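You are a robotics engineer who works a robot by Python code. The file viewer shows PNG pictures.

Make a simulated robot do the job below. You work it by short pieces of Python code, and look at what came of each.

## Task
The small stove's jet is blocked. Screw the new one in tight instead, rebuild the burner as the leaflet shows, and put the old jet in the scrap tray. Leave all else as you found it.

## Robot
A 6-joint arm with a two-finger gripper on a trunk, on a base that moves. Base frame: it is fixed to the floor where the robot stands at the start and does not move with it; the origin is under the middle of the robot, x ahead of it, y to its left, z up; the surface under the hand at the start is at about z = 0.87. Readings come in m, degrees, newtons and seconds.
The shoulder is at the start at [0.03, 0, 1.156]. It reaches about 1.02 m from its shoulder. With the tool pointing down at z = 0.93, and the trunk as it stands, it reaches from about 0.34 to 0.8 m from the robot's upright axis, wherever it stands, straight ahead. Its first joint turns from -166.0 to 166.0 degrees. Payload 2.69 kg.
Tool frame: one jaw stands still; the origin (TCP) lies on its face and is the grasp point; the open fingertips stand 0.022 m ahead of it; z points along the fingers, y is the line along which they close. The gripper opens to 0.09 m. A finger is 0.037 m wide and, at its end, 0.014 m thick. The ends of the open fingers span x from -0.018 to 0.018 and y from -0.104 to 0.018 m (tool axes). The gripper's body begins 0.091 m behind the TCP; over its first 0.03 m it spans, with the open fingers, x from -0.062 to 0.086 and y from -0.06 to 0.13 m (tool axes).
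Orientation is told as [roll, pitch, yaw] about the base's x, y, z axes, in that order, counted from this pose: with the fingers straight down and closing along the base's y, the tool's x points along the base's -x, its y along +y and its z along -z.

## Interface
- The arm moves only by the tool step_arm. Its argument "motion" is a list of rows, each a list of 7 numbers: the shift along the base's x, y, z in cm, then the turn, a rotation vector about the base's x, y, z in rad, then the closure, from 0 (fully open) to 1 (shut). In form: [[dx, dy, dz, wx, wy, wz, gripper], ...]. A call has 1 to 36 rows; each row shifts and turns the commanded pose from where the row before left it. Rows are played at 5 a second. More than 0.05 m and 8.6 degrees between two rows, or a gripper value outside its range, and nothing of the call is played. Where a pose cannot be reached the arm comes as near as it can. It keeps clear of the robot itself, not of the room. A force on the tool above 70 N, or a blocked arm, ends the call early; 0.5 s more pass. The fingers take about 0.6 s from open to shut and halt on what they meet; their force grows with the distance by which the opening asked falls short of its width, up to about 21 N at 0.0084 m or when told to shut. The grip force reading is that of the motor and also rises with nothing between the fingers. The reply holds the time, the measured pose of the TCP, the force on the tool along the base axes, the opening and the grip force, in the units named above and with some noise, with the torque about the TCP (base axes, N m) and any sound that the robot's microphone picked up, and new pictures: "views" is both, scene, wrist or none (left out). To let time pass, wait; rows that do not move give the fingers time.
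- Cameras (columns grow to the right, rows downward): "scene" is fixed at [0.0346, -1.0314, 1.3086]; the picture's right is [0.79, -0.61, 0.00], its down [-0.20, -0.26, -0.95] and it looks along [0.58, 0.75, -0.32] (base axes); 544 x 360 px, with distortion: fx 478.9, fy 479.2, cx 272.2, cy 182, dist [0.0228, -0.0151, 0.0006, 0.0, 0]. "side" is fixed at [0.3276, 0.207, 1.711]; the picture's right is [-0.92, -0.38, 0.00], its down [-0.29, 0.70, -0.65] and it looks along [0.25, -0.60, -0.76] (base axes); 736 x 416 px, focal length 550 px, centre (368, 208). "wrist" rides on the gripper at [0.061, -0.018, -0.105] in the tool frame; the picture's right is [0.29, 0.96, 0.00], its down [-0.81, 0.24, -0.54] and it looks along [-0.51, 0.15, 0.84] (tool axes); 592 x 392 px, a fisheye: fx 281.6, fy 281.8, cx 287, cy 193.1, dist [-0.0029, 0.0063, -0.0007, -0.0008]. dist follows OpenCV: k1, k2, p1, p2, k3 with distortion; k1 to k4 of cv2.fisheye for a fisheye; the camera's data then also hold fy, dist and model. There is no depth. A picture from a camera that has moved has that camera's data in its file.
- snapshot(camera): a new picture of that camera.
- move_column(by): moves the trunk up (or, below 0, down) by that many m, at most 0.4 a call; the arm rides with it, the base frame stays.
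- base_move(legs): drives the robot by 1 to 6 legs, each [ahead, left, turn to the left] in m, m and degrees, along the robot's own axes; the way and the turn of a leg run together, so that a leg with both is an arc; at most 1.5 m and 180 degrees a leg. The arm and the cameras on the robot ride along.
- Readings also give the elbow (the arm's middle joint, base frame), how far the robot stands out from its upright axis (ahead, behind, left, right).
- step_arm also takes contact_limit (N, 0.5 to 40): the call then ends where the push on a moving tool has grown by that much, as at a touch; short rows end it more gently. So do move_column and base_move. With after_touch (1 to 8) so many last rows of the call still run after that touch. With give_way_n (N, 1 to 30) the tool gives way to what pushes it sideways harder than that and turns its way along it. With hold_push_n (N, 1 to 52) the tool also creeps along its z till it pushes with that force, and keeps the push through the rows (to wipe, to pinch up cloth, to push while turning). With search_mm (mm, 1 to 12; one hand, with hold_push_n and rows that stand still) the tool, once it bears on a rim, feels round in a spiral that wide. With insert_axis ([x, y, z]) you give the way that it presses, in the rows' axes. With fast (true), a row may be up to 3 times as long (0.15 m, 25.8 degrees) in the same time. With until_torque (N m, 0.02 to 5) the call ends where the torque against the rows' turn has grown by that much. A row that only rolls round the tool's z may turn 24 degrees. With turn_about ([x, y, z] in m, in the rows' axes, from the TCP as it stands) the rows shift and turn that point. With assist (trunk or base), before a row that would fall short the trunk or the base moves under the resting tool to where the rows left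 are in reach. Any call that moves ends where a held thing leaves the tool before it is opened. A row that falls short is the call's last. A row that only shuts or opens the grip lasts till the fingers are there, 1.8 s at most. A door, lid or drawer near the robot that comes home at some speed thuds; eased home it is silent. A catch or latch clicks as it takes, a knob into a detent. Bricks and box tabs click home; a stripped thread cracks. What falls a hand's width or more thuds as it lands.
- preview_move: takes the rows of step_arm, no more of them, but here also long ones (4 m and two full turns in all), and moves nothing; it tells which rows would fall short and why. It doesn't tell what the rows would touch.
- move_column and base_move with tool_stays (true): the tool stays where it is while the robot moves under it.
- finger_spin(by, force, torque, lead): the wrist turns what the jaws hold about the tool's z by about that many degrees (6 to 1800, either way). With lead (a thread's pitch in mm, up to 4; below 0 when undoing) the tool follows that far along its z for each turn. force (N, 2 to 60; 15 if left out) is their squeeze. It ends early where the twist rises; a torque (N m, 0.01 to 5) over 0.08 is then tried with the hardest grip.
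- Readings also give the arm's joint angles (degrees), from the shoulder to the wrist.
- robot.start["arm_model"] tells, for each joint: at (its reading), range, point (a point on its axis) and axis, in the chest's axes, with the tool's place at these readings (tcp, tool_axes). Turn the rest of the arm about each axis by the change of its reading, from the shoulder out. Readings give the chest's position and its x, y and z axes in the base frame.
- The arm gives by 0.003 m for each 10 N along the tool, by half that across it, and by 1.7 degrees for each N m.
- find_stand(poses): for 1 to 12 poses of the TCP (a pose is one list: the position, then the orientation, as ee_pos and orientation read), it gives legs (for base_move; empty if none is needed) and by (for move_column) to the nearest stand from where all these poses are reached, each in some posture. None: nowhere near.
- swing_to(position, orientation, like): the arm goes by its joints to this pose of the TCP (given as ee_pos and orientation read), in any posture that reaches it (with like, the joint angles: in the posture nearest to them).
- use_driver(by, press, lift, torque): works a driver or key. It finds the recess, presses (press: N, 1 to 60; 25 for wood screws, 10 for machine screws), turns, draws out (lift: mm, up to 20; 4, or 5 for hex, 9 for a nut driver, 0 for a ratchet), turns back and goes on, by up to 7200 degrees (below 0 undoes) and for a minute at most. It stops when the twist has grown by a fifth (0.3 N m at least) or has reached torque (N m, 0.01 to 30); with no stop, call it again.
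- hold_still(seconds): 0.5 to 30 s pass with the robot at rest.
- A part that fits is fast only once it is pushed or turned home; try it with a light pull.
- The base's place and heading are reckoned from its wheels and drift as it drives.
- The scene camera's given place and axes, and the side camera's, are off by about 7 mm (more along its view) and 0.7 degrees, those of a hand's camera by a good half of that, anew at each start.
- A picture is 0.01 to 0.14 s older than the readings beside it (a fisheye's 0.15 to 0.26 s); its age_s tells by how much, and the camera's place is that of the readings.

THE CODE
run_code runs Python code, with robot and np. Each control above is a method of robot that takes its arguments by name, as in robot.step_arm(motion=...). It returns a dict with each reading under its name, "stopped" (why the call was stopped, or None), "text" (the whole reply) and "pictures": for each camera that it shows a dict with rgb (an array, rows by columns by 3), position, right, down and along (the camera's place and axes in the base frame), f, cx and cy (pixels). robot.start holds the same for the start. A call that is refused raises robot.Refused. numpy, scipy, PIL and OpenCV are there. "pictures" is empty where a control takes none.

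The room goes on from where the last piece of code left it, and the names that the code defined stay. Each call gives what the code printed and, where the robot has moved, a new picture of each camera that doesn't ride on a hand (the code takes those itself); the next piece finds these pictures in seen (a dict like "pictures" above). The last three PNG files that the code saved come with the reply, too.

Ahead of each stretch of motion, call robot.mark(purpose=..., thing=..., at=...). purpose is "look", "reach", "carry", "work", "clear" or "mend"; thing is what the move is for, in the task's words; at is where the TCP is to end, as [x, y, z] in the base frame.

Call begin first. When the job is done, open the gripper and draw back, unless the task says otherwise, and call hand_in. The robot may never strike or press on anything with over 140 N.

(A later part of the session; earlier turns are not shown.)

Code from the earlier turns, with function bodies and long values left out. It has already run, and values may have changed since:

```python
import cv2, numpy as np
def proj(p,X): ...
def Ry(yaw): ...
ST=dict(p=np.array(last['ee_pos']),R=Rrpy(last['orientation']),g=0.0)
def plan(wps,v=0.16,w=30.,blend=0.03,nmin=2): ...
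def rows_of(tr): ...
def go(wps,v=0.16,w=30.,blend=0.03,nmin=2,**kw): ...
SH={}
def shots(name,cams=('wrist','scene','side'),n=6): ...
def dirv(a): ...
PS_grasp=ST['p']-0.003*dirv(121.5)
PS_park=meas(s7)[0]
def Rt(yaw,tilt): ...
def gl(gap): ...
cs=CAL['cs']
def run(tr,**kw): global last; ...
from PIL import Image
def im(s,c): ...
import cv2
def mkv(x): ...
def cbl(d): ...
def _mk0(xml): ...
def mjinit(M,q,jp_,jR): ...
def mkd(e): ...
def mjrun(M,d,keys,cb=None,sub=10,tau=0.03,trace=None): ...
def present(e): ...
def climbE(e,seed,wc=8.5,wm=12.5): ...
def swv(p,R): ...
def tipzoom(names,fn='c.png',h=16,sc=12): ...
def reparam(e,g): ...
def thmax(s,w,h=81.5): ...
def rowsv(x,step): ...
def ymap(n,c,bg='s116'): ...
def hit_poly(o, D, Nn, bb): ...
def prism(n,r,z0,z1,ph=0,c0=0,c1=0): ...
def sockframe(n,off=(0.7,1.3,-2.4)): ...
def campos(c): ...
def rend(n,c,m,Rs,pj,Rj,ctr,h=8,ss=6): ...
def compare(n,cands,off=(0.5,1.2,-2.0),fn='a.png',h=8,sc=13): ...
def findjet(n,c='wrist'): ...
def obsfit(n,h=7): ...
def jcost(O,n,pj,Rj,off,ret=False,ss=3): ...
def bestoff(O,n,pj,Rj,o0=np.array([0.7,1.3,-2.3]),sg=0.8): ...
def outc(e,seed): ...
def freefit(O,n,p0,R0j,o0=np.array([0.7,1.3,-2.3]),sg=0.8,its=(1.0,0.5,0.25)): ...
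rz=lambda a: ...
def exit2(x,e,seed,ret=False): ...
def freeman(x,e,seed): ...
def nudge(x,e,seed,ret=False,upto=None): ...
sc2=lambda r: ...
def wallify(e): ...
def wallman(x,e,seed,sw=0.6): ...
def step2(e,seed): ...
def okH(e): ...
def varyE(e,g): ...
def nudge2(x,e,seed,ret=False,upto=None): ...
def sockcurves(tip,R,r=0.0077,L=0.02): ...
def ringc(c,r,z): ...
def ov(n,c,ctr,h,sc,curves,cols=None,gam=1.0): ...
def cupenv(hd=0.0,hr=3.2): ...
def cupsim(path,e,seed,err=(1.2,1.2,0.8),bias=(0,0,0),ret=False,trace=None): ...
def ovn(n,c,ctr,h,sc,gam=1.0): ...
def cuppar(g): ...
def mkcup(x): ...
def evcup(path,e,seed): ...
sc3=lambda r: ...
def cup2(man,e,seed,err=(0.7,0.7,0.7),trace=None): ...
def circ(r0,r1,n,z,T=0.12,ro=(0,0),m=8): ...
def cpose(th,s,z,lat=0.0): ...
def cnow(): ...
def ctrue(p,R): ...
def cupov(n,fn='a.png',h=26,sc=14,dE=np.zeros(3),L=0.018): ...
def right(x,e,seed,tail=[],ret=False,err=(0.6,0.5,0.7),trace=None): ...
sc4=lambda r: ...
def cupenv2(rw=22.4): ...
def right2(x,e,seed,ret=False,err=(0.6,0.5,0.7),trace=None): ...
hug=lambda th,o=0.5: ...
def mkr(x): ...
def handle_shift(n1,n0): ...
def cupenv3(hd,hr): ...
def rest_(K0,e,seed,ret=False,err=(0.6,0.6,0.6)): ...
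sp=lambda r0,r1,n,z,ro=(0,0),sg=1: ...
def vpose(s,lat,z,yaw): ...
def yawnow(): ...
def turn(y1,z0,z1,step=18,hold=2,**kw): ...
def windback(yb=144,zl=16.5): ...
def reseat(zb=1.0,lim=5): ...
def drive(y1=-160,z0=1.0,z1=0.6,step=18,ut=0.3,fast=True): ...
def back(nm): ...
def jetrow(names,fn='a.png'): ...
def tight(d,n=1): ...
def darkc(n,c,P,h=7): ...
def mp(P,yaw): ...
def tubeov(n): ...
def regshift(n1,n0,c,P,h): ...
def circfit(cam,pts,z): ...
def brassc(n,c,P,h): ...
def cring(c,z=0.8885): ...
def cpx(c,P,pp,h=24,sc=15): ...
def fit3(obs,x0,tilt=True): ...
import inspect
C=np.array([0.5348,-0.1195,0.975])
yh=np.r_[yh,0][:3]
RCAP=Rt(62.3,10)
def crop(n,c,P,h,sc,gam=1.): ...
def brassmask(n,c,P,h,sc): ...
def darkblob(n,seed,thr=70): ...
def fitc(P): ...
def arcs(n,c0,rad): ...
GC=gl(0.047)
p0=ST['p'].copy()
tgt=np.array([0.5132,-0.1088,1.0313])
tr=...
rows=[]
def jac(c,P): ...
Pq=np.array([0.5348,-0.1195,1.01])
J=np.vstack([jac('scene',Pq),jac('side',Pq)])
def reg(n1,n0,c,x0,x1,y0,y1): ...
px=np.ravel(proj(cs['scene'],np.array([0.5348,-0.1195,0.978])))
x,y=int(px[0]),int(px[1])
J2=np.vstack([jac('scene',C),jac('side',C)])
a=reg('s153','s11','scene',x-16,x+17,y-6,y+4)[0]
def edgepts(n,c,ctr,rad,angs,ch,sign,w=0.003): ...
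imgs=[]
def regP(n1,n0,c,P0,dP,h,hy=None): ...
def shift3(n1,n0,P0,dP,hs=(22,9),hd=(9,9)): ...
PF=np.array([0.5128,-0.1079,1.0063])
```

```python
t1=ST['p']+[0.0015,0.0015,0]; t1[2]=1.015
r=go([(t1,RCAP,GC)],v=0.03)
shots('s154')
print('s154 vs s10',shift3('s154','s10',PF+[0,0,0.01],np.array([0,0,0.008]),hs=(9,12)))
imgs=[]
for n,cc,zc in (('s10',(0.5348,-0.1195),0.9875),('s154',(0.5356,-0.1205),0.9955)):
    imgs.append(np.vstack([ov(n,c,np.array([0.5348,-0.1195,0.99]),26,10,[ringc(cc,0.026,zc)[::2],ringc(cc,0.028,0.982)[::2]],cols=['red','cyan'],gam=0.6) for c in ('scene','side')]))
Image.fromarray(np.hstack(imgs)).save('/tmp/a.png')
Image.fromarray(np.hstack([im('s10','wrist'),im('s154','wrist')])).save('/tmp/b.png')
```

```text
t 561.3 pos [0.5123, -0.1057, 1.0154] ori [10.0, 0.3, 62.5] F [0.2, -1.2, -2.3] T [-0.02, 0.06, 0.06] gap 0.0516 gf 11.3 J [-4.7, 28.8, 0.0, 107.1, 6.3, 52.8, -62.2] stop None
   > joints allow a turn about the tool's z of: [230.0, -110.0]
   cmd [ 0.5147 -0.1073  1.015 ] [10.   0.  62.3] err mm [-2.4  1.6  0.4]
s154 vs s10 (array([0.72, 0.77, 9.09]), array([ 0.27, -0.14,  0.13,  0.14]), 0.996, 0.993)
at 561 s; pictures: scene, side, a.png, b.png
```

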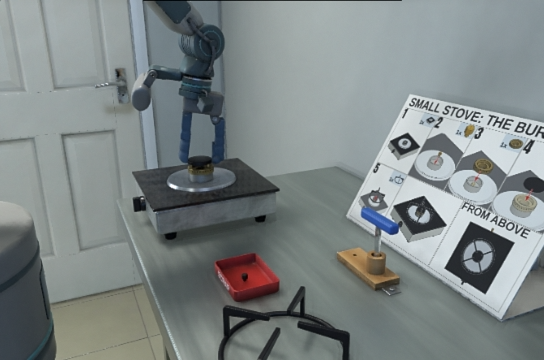

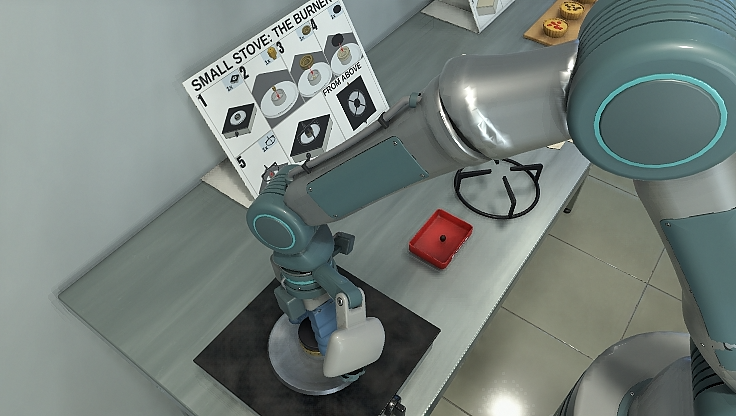

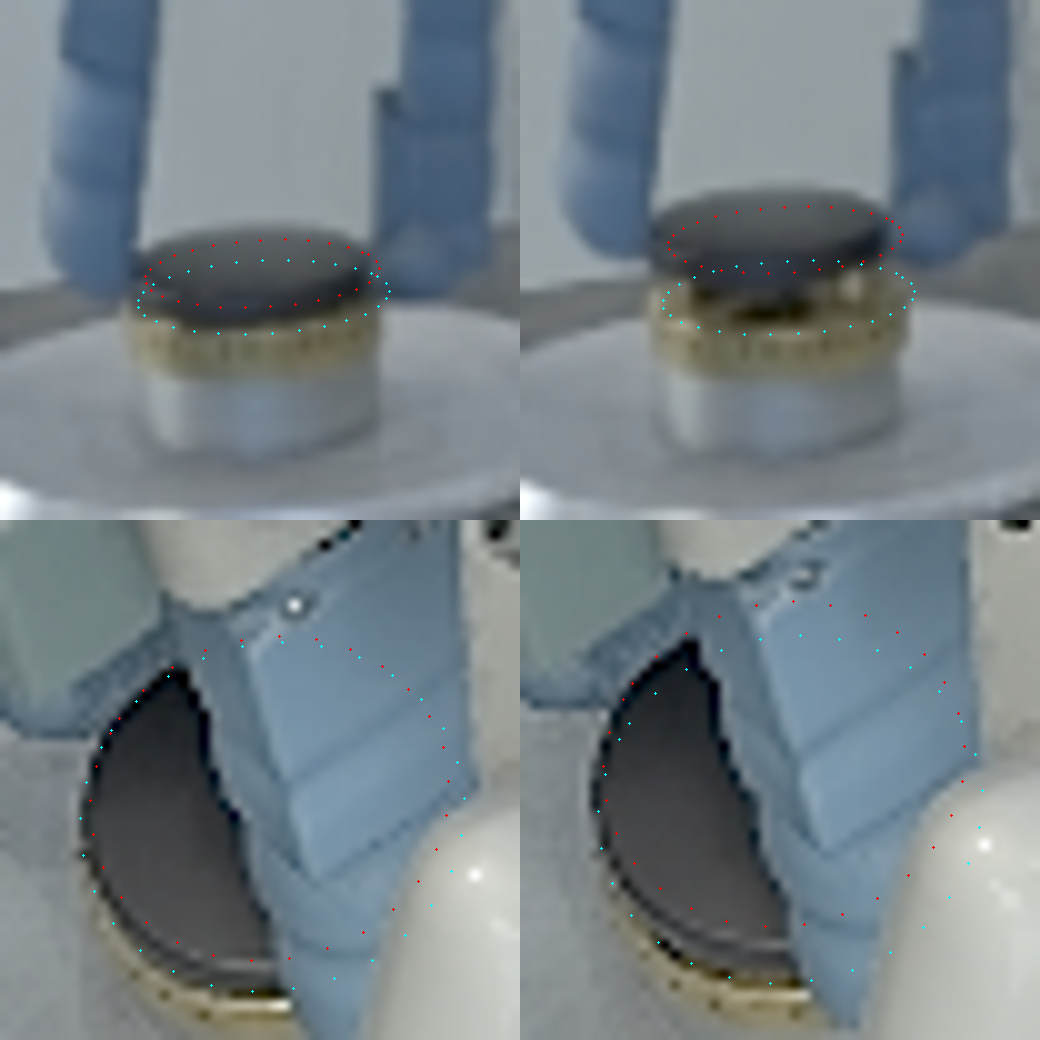

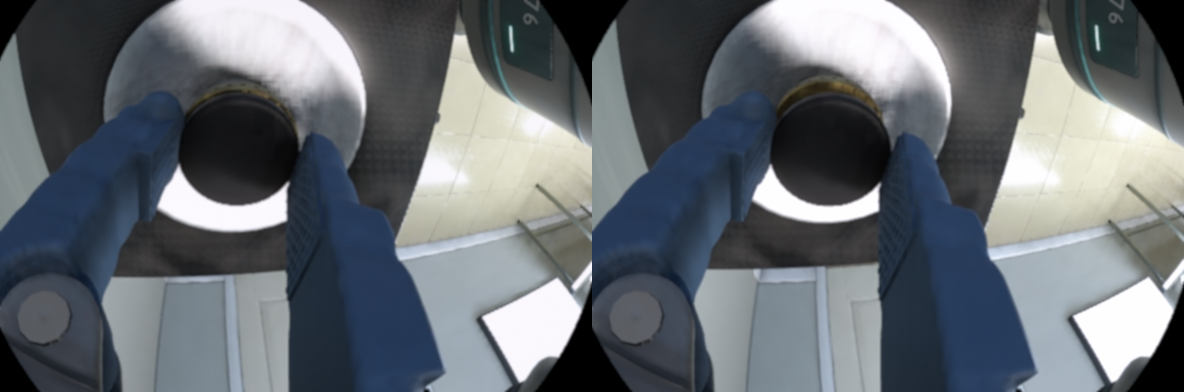

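```python
p0=ST['p'].copy()
tr=[(np.array([p0[0],p0[1]+dy,z]),RCAP,GC) for dy,z in ((-0.0009,1.0143),(-0.0016,1.0133),(-0.0016,1.012),(-0.0016,1.0105),(-0.0016,1.009),(-0.0016,1.0075),(-0.0016,1.0062),(-0.0016,1.005))]
r=run(tr,contact_limit=3.5)
shots('s155')
print('s155 vs s10',shift3('s155','s10',PF+[0,0,0.01],np.array([0,0,0.0]),hs=(9,12)))
imgs=[]
for n,cc,zc in (('s10',(0.5348,-0.1195),0.9875),('s155',(0.5356,-0.1205),0.9875)):
    imgs.append(np.vstack([ov(n,c,np.array([0.5348,-0.1195,0.99]),26,10,[ringc(cc,0.026,zc)[::2],ringc(cc,0.028,0.982)[::2]],cols=['red','cyan'],gam=0.6) for c in ('scene','side')]))
Image.fromarray(np.hstack(imgs)).save('/tmp/a.png')
Image.fromarray(np.hstack([im('s10','wrist'),im('s155','wrist')])).save('/tmp/b.png')
```

```text
t 563.5 pos [0.5132, -0.1087, 1.0069] ori [10.0, 0.3, 62.5] F [0.6, 0.1, -1.2] T [0.01, 0.05, 0.03] gap 0.0516 gf 11.5 J [-4.4, 29.4, 0.0, 107.4, 6.3, 51.8, -62.5] stop stopped in row 8: the force on the tool changed by as much as was asked; the commanded pose now lies on the row's line, as far along as the tool got
   > joints allow a turn about the tool's z of: [230.0, -110.0]
   > stopped in row 8: the force on the tool changed by as much as was asked; the commanded pose now lies on the row's line, as far along as the tool got
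   cmd [ 0.5147 -0.1089  1.005 ] [10.   0.  62.3] err mm [-1.5  0.2  1.9]
   stopped at [ 0.5147 -0.1085  1.0073]
s155 vs s10 (array([ 0.75, -0.88,  0.85]), array([ 0.03, -0.02,  0.01,  0.02]), 0.996, 0.995)
at 564 s; pictures: scene, side, a.png, b.png
```

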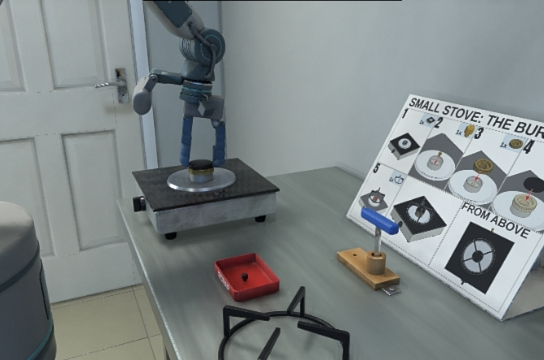

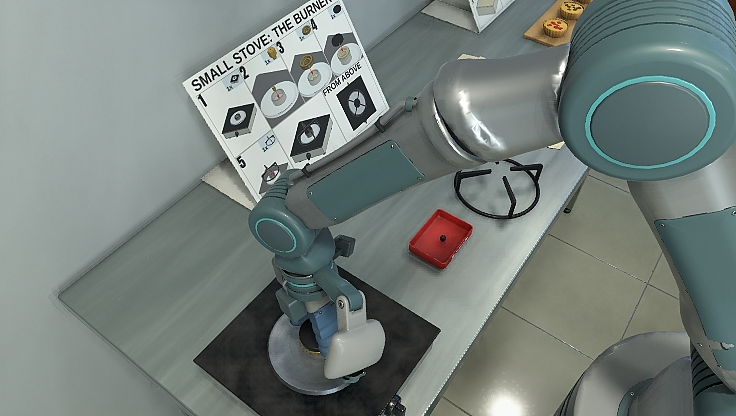

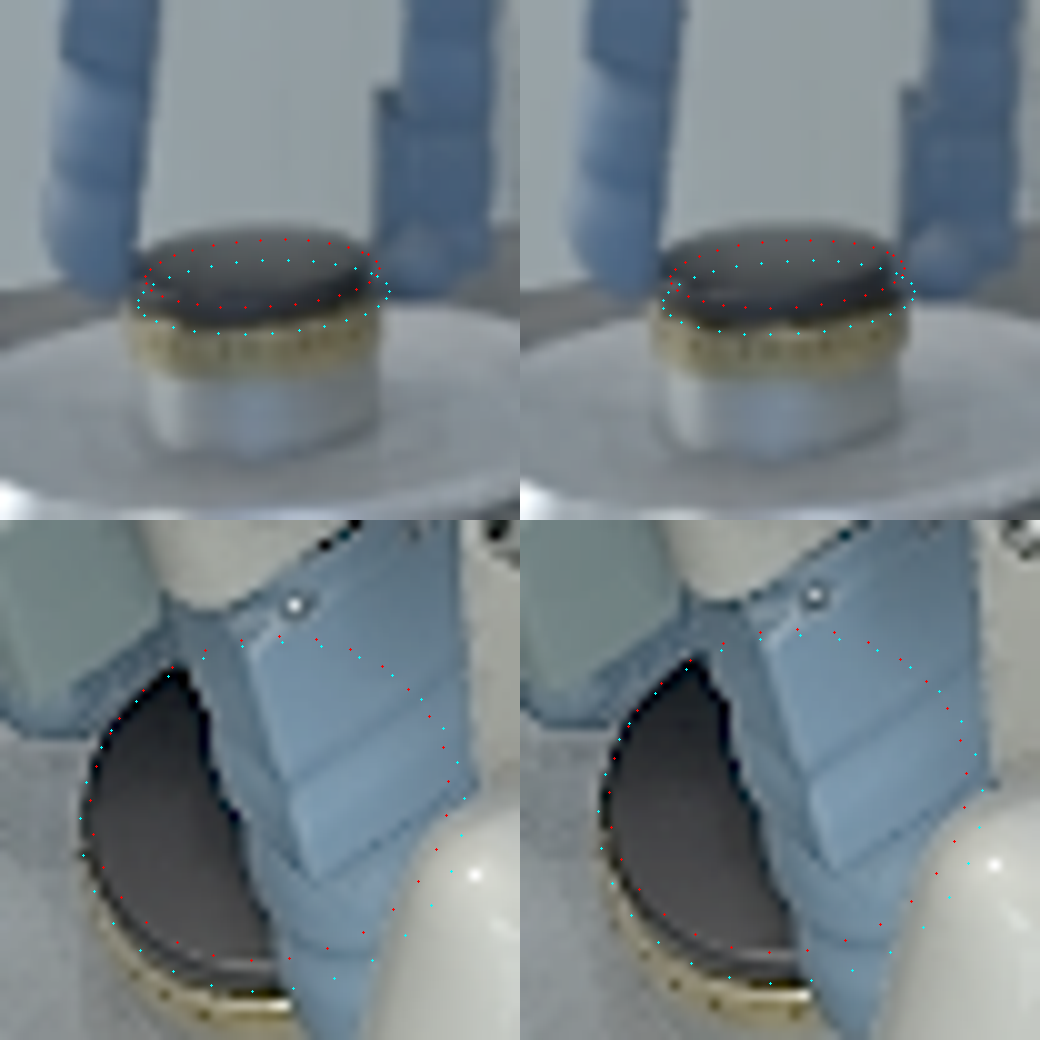

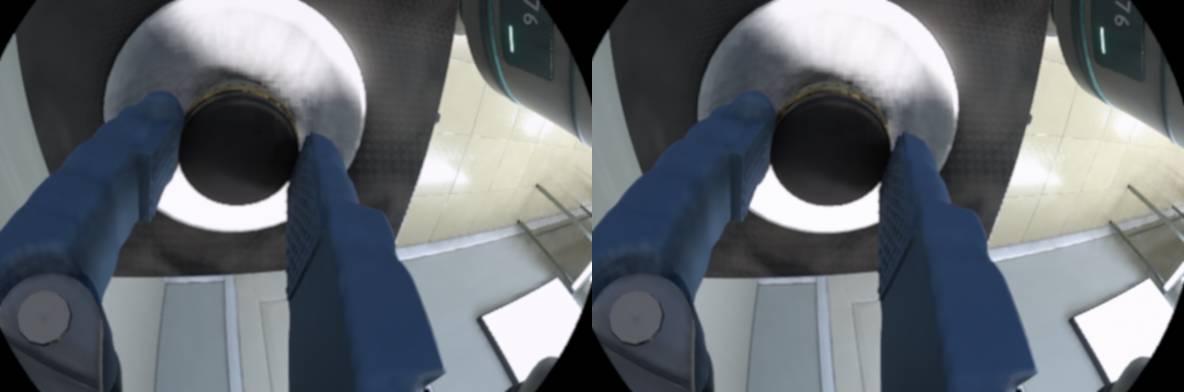

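```python
print(PS_park,PS_grasp)
Image.fromarray(np.vstack([np.hstack([im('s4','wrist'),im('s5','wrist')]),np.hstack([im('s6','wrist'),im('s7','wrist')])])).save('/tmp/a.png')
Pp=np.array([0.37,-0.61,0.90])
Image.fromarray(np.vstack([np.hstack([ov(n,c,Pp,80,3,[],gam=0.75) for n in ('s7','s8','s155')]) for c in ('scene','side')])).save('/tmp/b.png')
Image.fromarray(np.vstack([np.hstack([ov(n,c,C,80,3,[],gam=0.6) for n in ('s1','s5','s6')]) for c in ('scene','side')])).save('/tmp/c.png')
for c in ('scene','side'): print(c,regshift('s155','s8',c,Pp,35),regshift('s155','s10',c,Pp,35))
for n in ('s4','s5','s6','s7'): print(n,SH[n]['r']['ee_pos'],SH[n]['r']['orientation'],SH[n]['r']['wrist_force'],SH[n]['r']['wrist_torque'],SH[n]['r']['finger_force'])
```

```text
[ 0.3253 -0.6387  0.9246] [ 0.4863 -0.1434  1.0049]
scene (array([ 0.02, -0.02], dtype=float32), 1.0) (array([0., 0.], dtype=float32), 1.0)
side (array([0.09, 0.19], dtype=float32), 0.87) (array([-0.05, -0.02], dtype=float32), 0.997)
s4 [0.4849, -0.1402, 1.0056] [0.2, -0.3, 31.4] [0.4, 0.0, 0.7] [-0.02, -0.04, 0.0] 0.0
s5 [0.4858, -0.142, 1.0035] [0.3, -0.2, 31.3] [-1.1, -0.6, 0.6] [0.04, 0.0, -0.04] 20.7
s6 [0.4873, -0.1425, 1.0683] [0.2, 0.3, 31.4] [0.0, 0.1, -4.1] [-0.09, 0.17, -0.01] 20.8
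s7 [0.3252, -0.6389, 0.9244] [0.1, -0.2, 31.3] [-0.5, 0.1, -2.4] [-0.02, 0.02, 0.0] 20.2
at 564 s; pictures: a.png, b.png, c.png
```

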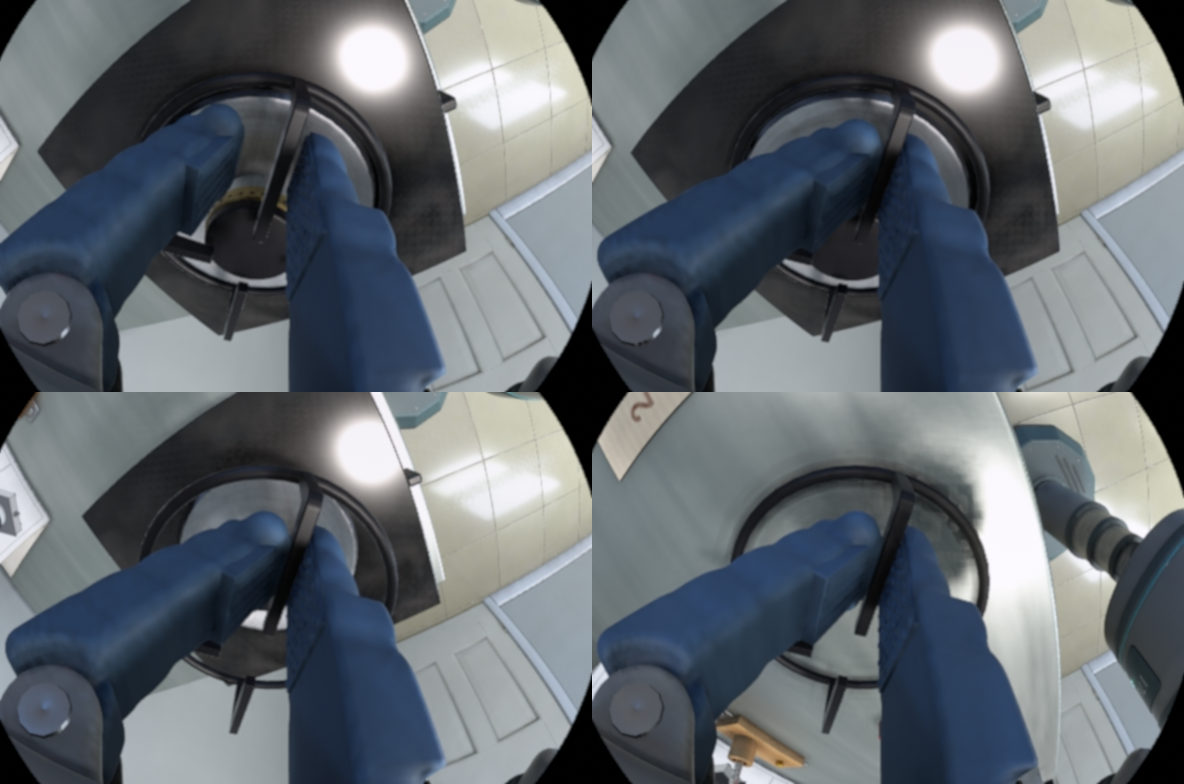

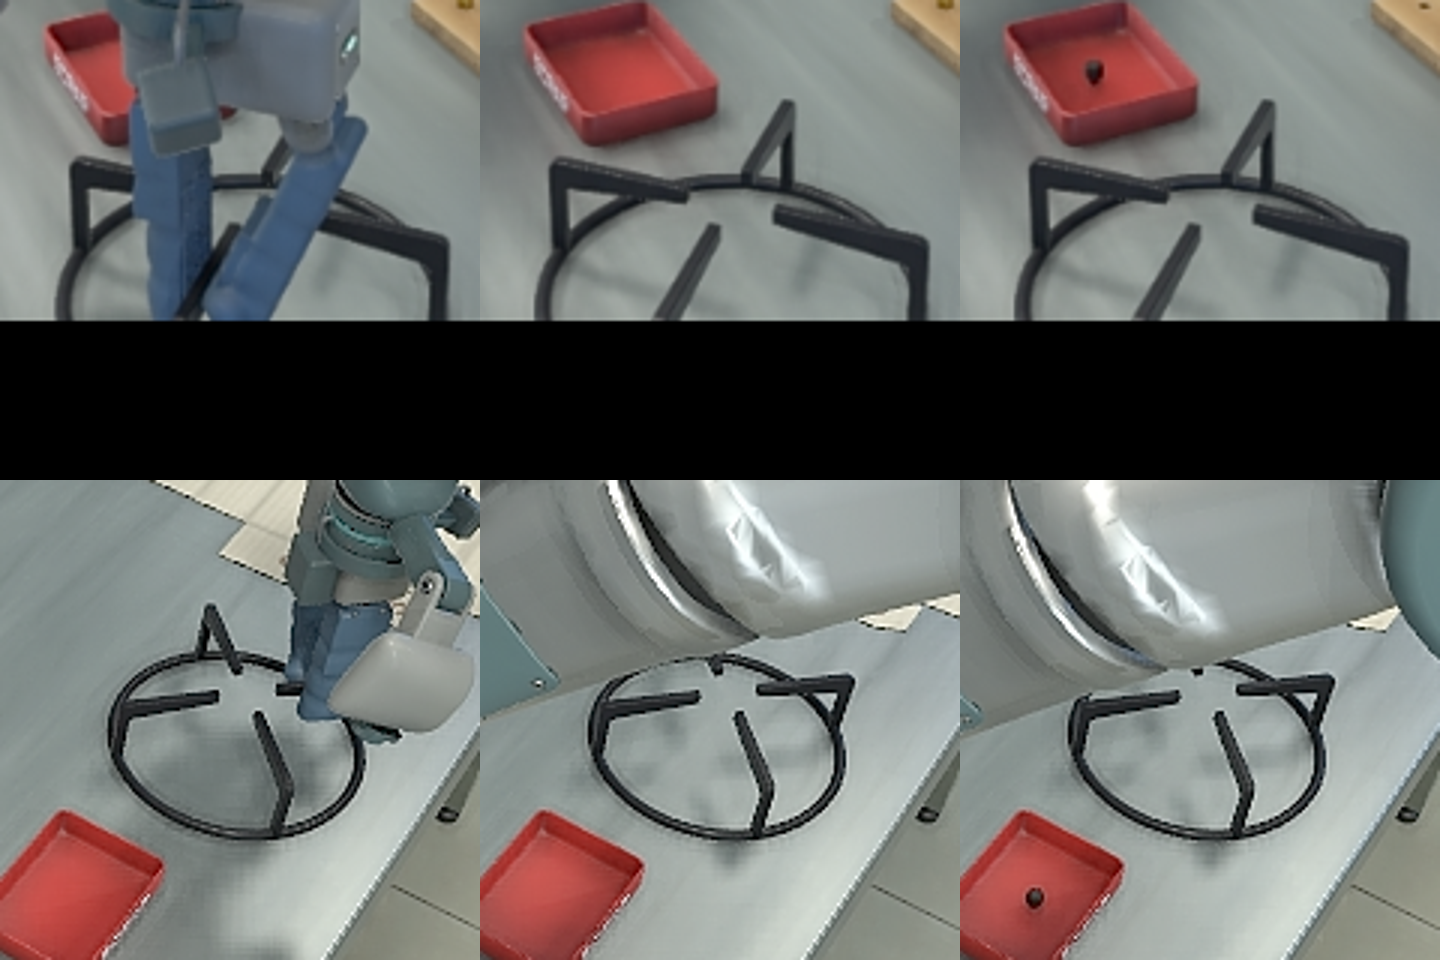

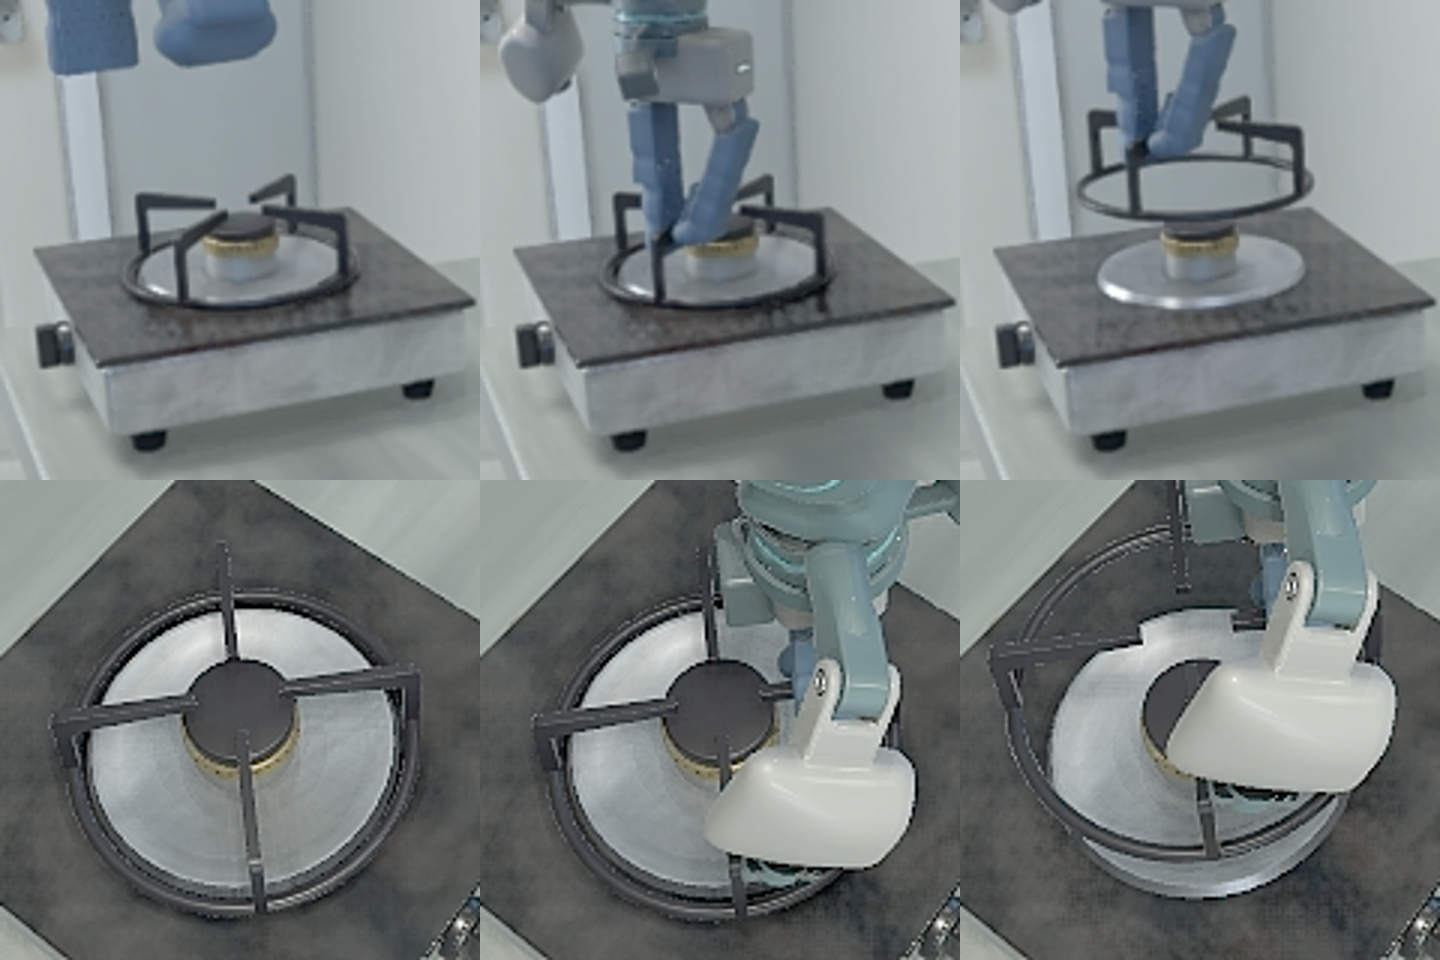

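```python
p0=ST['p'].copy(); p0[2]=1.0068
robot.mark(purpose="clear", thing="burner cap", at=[0.512,-0.107,1.035])
tr=[(p0,RCAP,gl(0.050)),(p0+0.0005*yh,RCAP,gl(0.054)),(p0+0.0018*yh,RCAP,gl(0.059)),(p0+0.0035*yh,RCAP,gl(0.064)),(p0+0.0035*yh,RCAP,gl(0.064))]
tr+=[(p0+0.0035*yh+[0,0,dz],RCAP,gl(0.064)) for dz in (0.003,0.010,0.022)]
r=run(tr)
RPS=Ry(31.45); yp=np.r_[np.array(dirv(121.45)),0][:3]; xp=np.r_[np.array(dirv(31.45)),0][:3]
hov=np.array(PS_park)+0.006*yp+[0,0,0.032]
robot.mark(purpose="reach", thing="pan support", at=[float(x) for x in hov])
tr=plan([([ST['p'][0],ST['p'][1],1.055],RCAP,gl(0.064)),([0.46,-0.25,1.06],Rt(54,7),gl(0.055)),([hov[0]+0.005,hov[1]+0.02,1.01],RPS,0.72),([hov[0],hov[1],0.985],RPS,0.72),(hov,RPS,0.72)],v=0.2,w=35,blend=0.025)
print(robot.preview_move(motion=rows_of(tr))['text'])
r=run(tr)
shots('s156')
Image.fromarray(np.hstack([im('s7','wrist'),im('s156','wrist')])).save('/tmp/a.png')
Image.fromarray(np.vstack([np.hstack([ov(n,c,np.array(PS_park)+[0,0,0.015],50,5,[],gam=0.75) for n in ('s7','s156')]) for c in ('scene','side')])).save('/tmp/b.png')
Image.fromarray(np.vstack([np.hstack([ov(n,c,C+[0,0,0.005],26,9,[],gam=0.6) for n in ('s7','s156')]) for c in ('scene','side')])).save('/tmp/c.png')
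```

```text
t 566.0 pos [0.5096, -0.1068, 1.028] ori [9.8, 0.5, 62.4] F [-0.9, -0.5, 1.1] T [-0.03, -0.01, 0.01] gap 0.0635 gf 0.0 J [-4.8, 27.2, 0.0, 107.3, 6.0, 54.1, -61.7] stop None
   > joints allow a turn about the tool's z of: [230.0, -110.0]
   cmd [ 0.5116 -0.1069  1.0288] [10.   0.  62.3] err mm [-2.0011  0.1039 -0.8   ]
every row is in reach
t 571.4 pos [0.3202, -0.6334, 0.9569] ori [-0.3, 0.2, 31.2] F [0.2, -0.1, -0.4] T [0.01, 0.02, 0.01] gap 0.0258 gf 0.0 J [57.8, 37.0, 0.0, 102.7, -0.4, 39.8, -89.1] stop None
   > joints allow a turn about the tool's z of: [260.0, -80.0]
   cmd [ 0.3221 -0.6336  0.9566] [ 0.    0.   31.45] err mm [-1.9323  0.2129  0.3044]
at 571 s; pictures: scene, side, a.png, b.png, c.png
```

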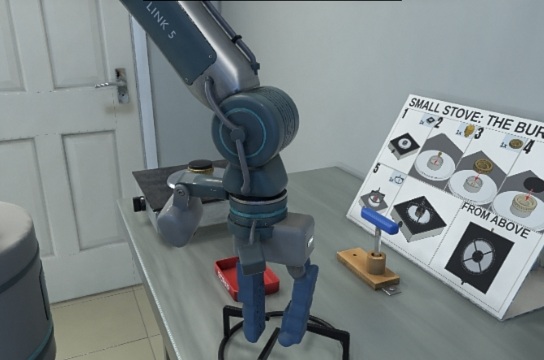

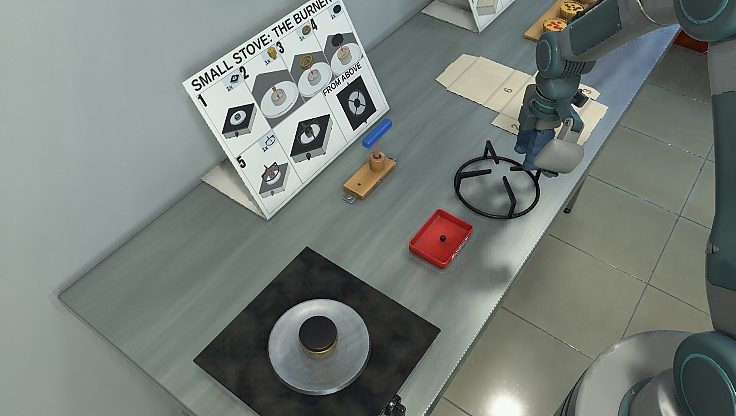

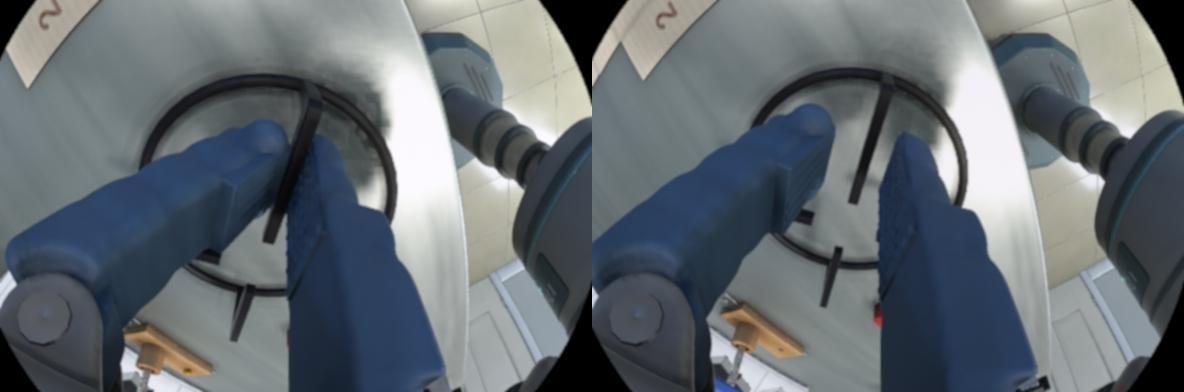

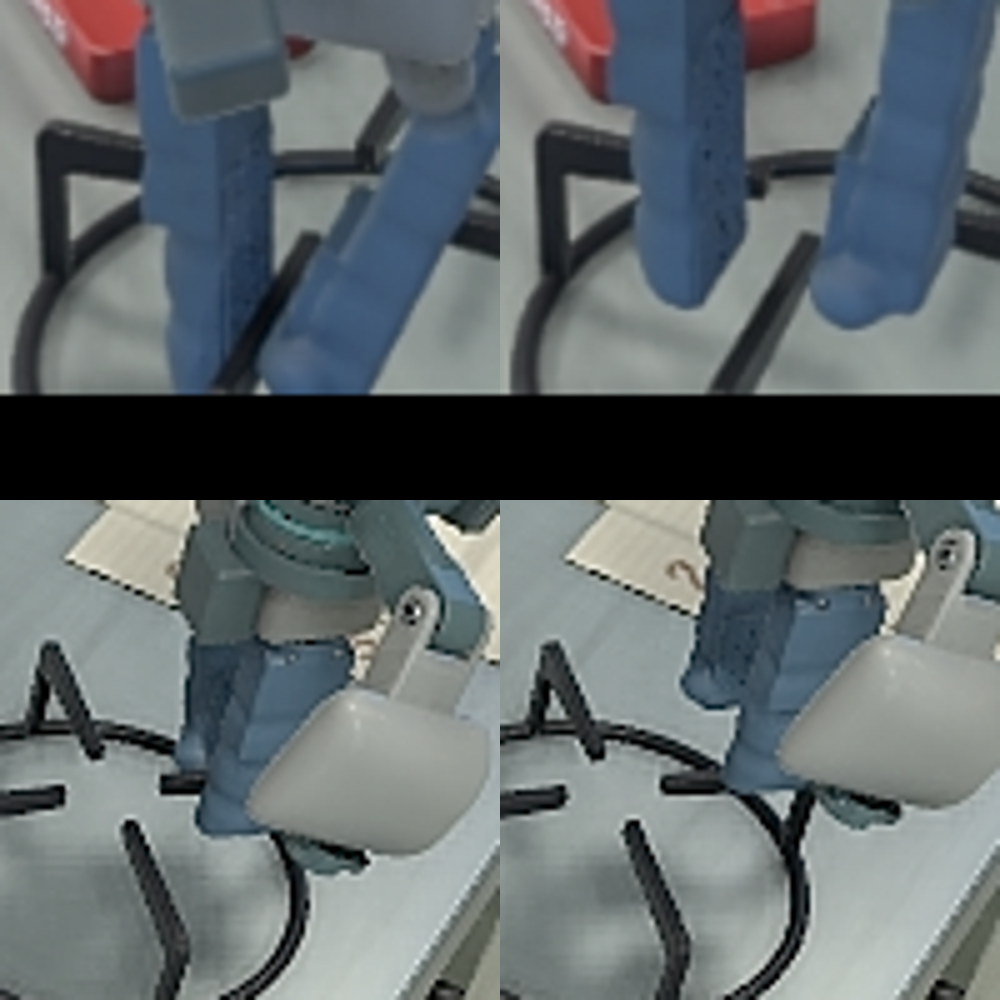

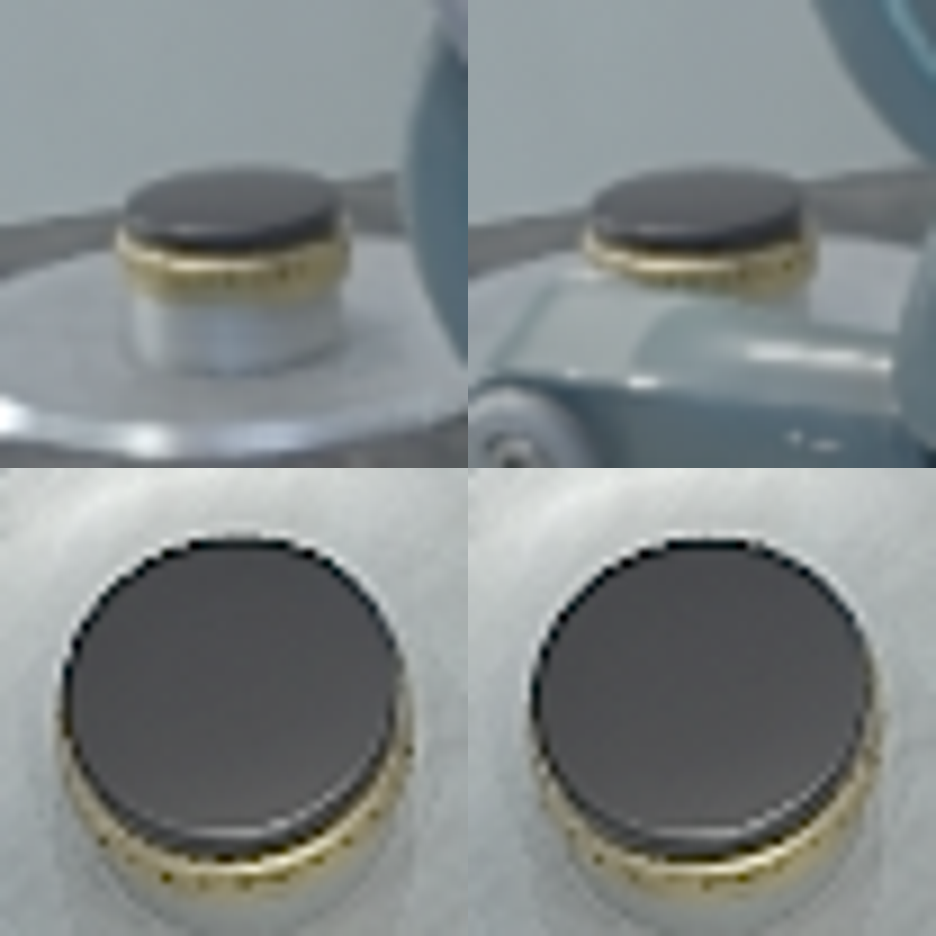

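```python
pa=ST['p']+0.001*xp-0.001*yp; pa[2]=0.9246
robot.mark(purpose="reach", thing="pan support", at=[float(x) for x in PS_park])
r=go([(pa,RPS,0.72)],v=0.04,contact_limit=6)
shots('s157')
Image.fromarray(np.hstack([im('s7','wrist'),im('s157','wrist')])).save('/tmp/a.png')
Image.fromarray(np.vstack([np.hstack([ov(n,c,np.array(PS_park)+[0,0,0.015],50,5,[],gam=0.75) for n in ('s7','s157')]) for c in ('scene','side')])).save('/tmp/b.png')
try: print(shift3('s157','s7',np.array(PS_park)+0.008*yp+[0,0,0.035],0.006*yp,hs=(12,14),hd=(10,10)))
except Exception as e: print(e)
```

```text
t 573.4 pos [0.3243, -0.6331, 0.924] ori [-0.3, 0.2, 31.2] F [0.0, -0.3, 0.2] T [0.01, 0.01, -0.01] gap 0.0258 gf 0.1 J [57.5, 40.3, 0.0, 102.9, -0.4, 36.4, -88.8] stop None
   > joints allow a turn about the tool's z of: [260.0, -80.0]
   cmd [ 0.3235 -0.6339  0.9246] [ 0.    0.   31.45] err mm [ 0.7929  0.8443 -0.6   ]
(array([-3.38,  4.08, -3.3 ]), array([ 0.34, -0.17,  0.43,  0.45]), 0.896, 0.99)
at 573 s; pictures: scene, side, a.png, b.png
```

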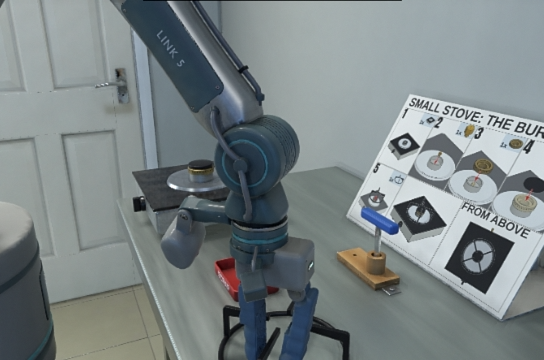

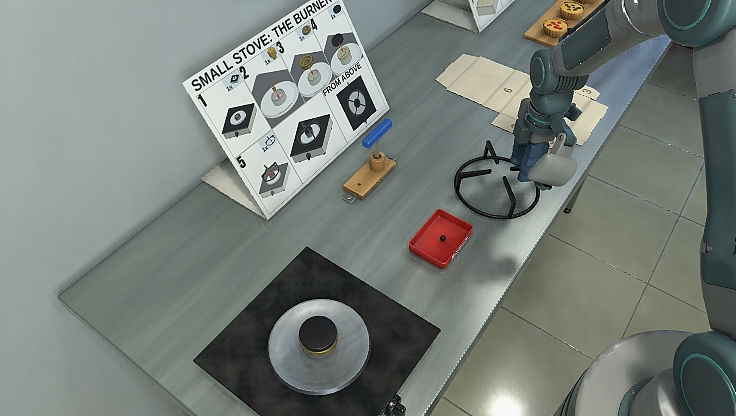

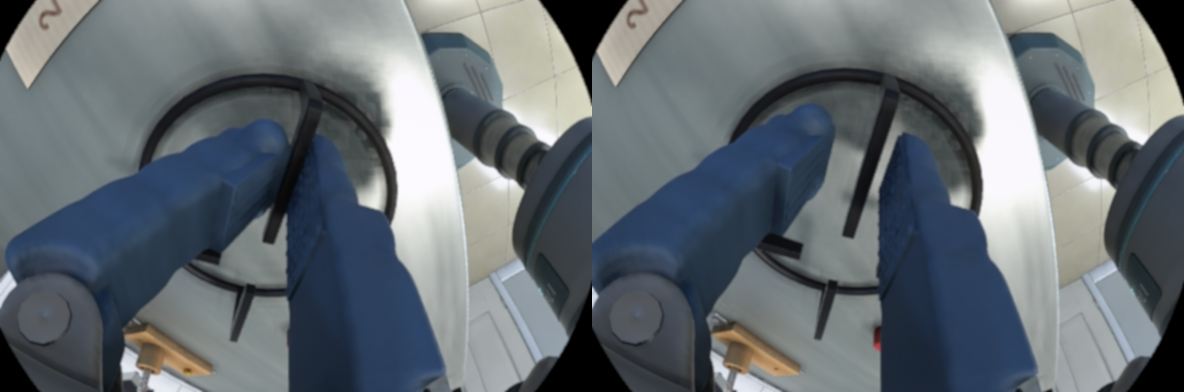

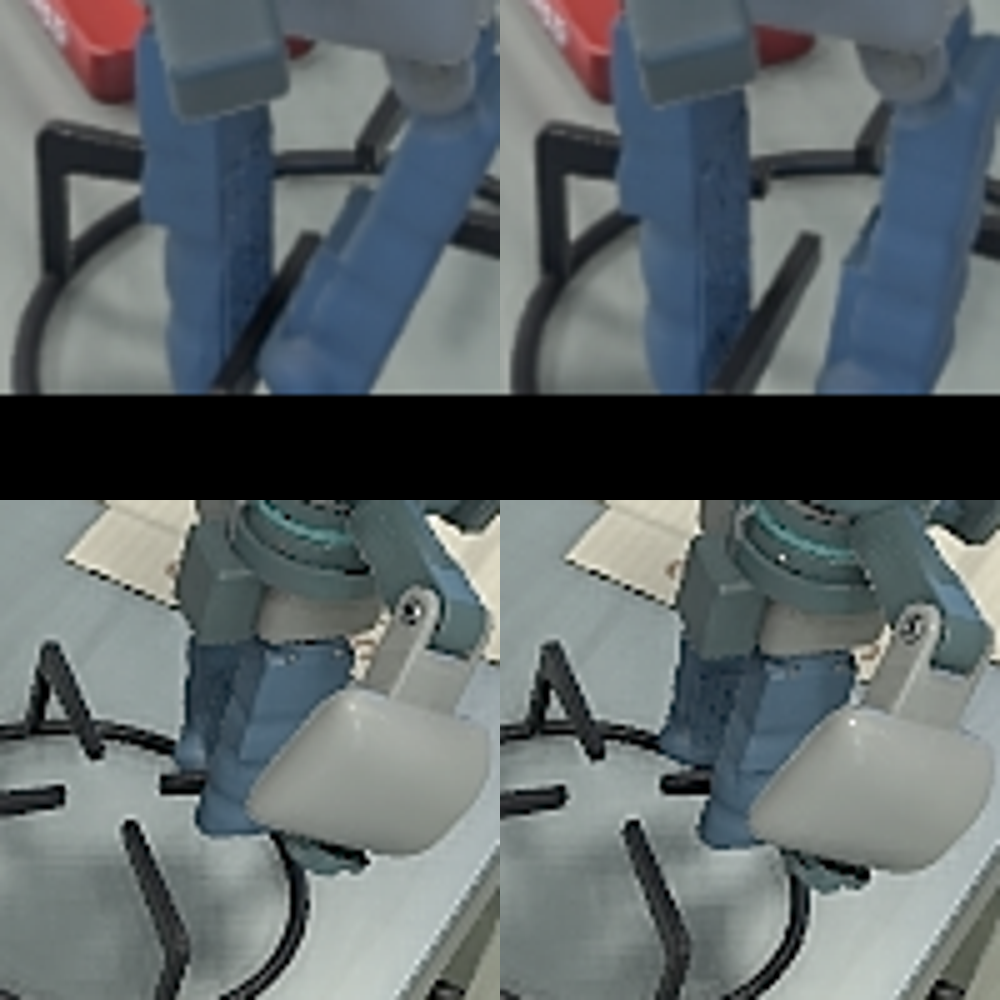

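```python
p0=ST['p'].copy()
tr=[(p0-0.0015*yp,RPS,0.76),(p0-0.0035*yp,RPS,0.82),(p0-0.005*yp,RPS,0.88),(p0-0.0053*yp,RPS,0.93),(p0-0.0053*yp,RPS,1.0),(p0-0.0053*yp,RPS,1.0),(p0-0.0053*yp,RPS,1.0),(p0-0.0053*yp,RPS,1.0)]
r=run(tr)
shots('s158')
Image.fromarray(np.hstack([im('s7','wrist'),im('s158','wrist')])).save('/tmp/a.png')
Image.fromarray(np.vstack([np.hstack([ov(n,c,np.array(PS_park)+[0,0,0.015],50,5,[],gam=0.75) for n in ('s7','s158')]) for c in ('scene','side')])).save('/tmp/b.png')
```

```text
t 576.1 pos [0.3267, -0.6357, 0.9237] ori [-0.3, 0.1, 31.3] F [-0.3, 1.1, -0.1] T [0.18, -0.15, 0.08] gap 0.0059 gf 20.8 J [57.4, 40.8, 0.0, 101.7, -0.2, 37.0, -89.0] stop None
   > mean force: [-0.92, -1.04, 0.6]
   > joints allow a turn about the tool's z of: [260.0, -80.0]
   cmd [ 0.3263 -0.6385  0.9246] [ 0.    0.   31.45] err mm [ 0.4276  2.7657 -0.9   ]
at 576 s; pictures: scene, side, a.png, b.png
```

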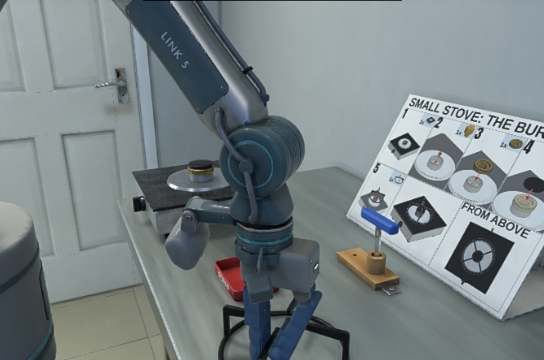

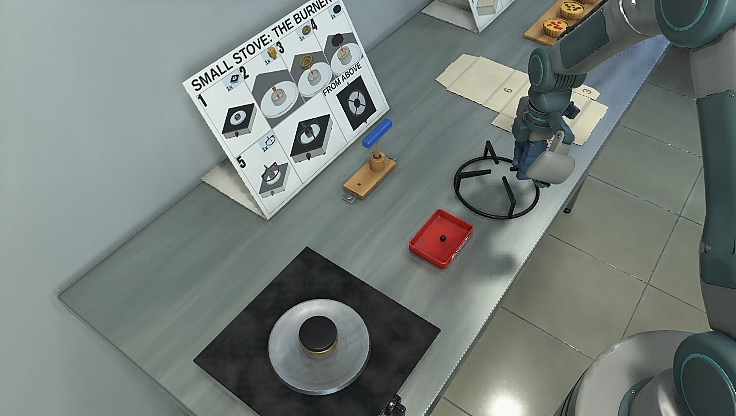

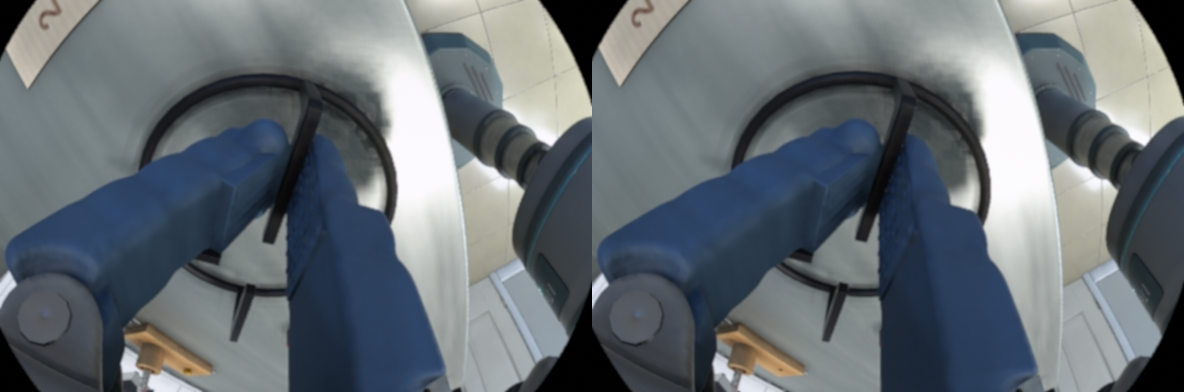

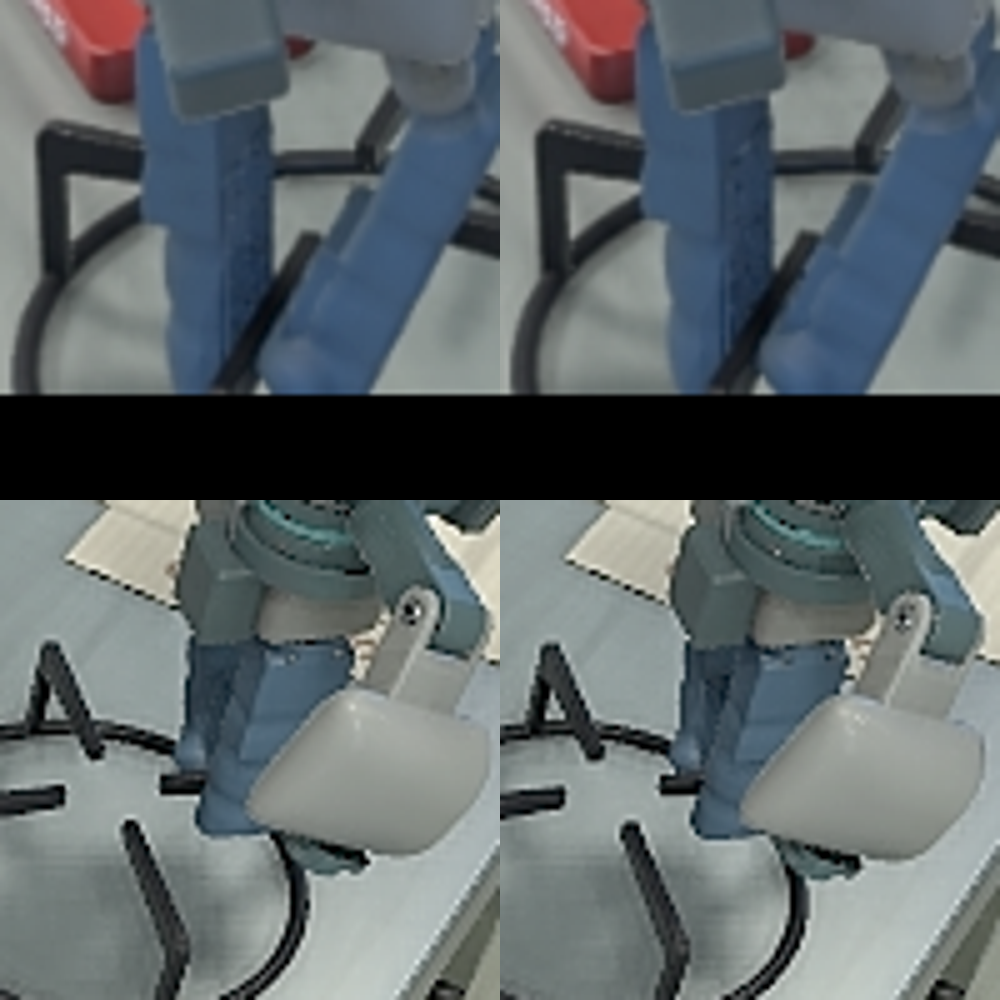

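```python
p0=ST['p'].copy()
tg=np.array(PS_grasp)+0.0025*xp
robot.mark(purpose="carry", thing="pan support onto the stove", at=[float(x) for x in tg])
tr=plan([([p0[0],p0[1],0.99],RPS,1.0),([0.38,-0.48,1.078],RPS,1.0),([tg[0],tg[1],1.082],RPS,1.0),([tg[0],tg[1],1.0699],RPS,1.0)],v=0.125,w=35,blend=0.025)
print(len(tr),robot.preview_move(motion=rows_of(tr))['text'])
r=run(tr)
shots('s159')
Image.fromarray(np.hstack([im('s6','wrist'),im('s159','wrist')])).save('/tmp/a.png')
Image.fromarray(np.vstack([np.hstack([ov(n,c,C+[0,0,0.03],75,4,[],gam=0.6) for n in ('s6','s159')]) for c in ('scene','side')])).save('/tmp/b.png')
```

```text
33 every row is in reach
t 583.7 pos [0.4875, -0.1411, 1.0713] ori [-0.4, 0.5, 31.2] F [-0.2, -0.5, -3.9] T [-0.08, 0.2, 0.0] gap 0.0059 gf 20.3 J [-3.4, 16.6, 0.0, 115.8, -0.8, 47.8, -27.7] stop None
   > joints allow a turn about the tool's z of: [200.0, -140.0]
   cmd [ 0.4884 -0.1421  1.0699] [ 0.    0.   31.45] err mm [-0.9493  1.0214  1.4   ]
at 584 s; pictures: scene, side, a.png, b.png
```

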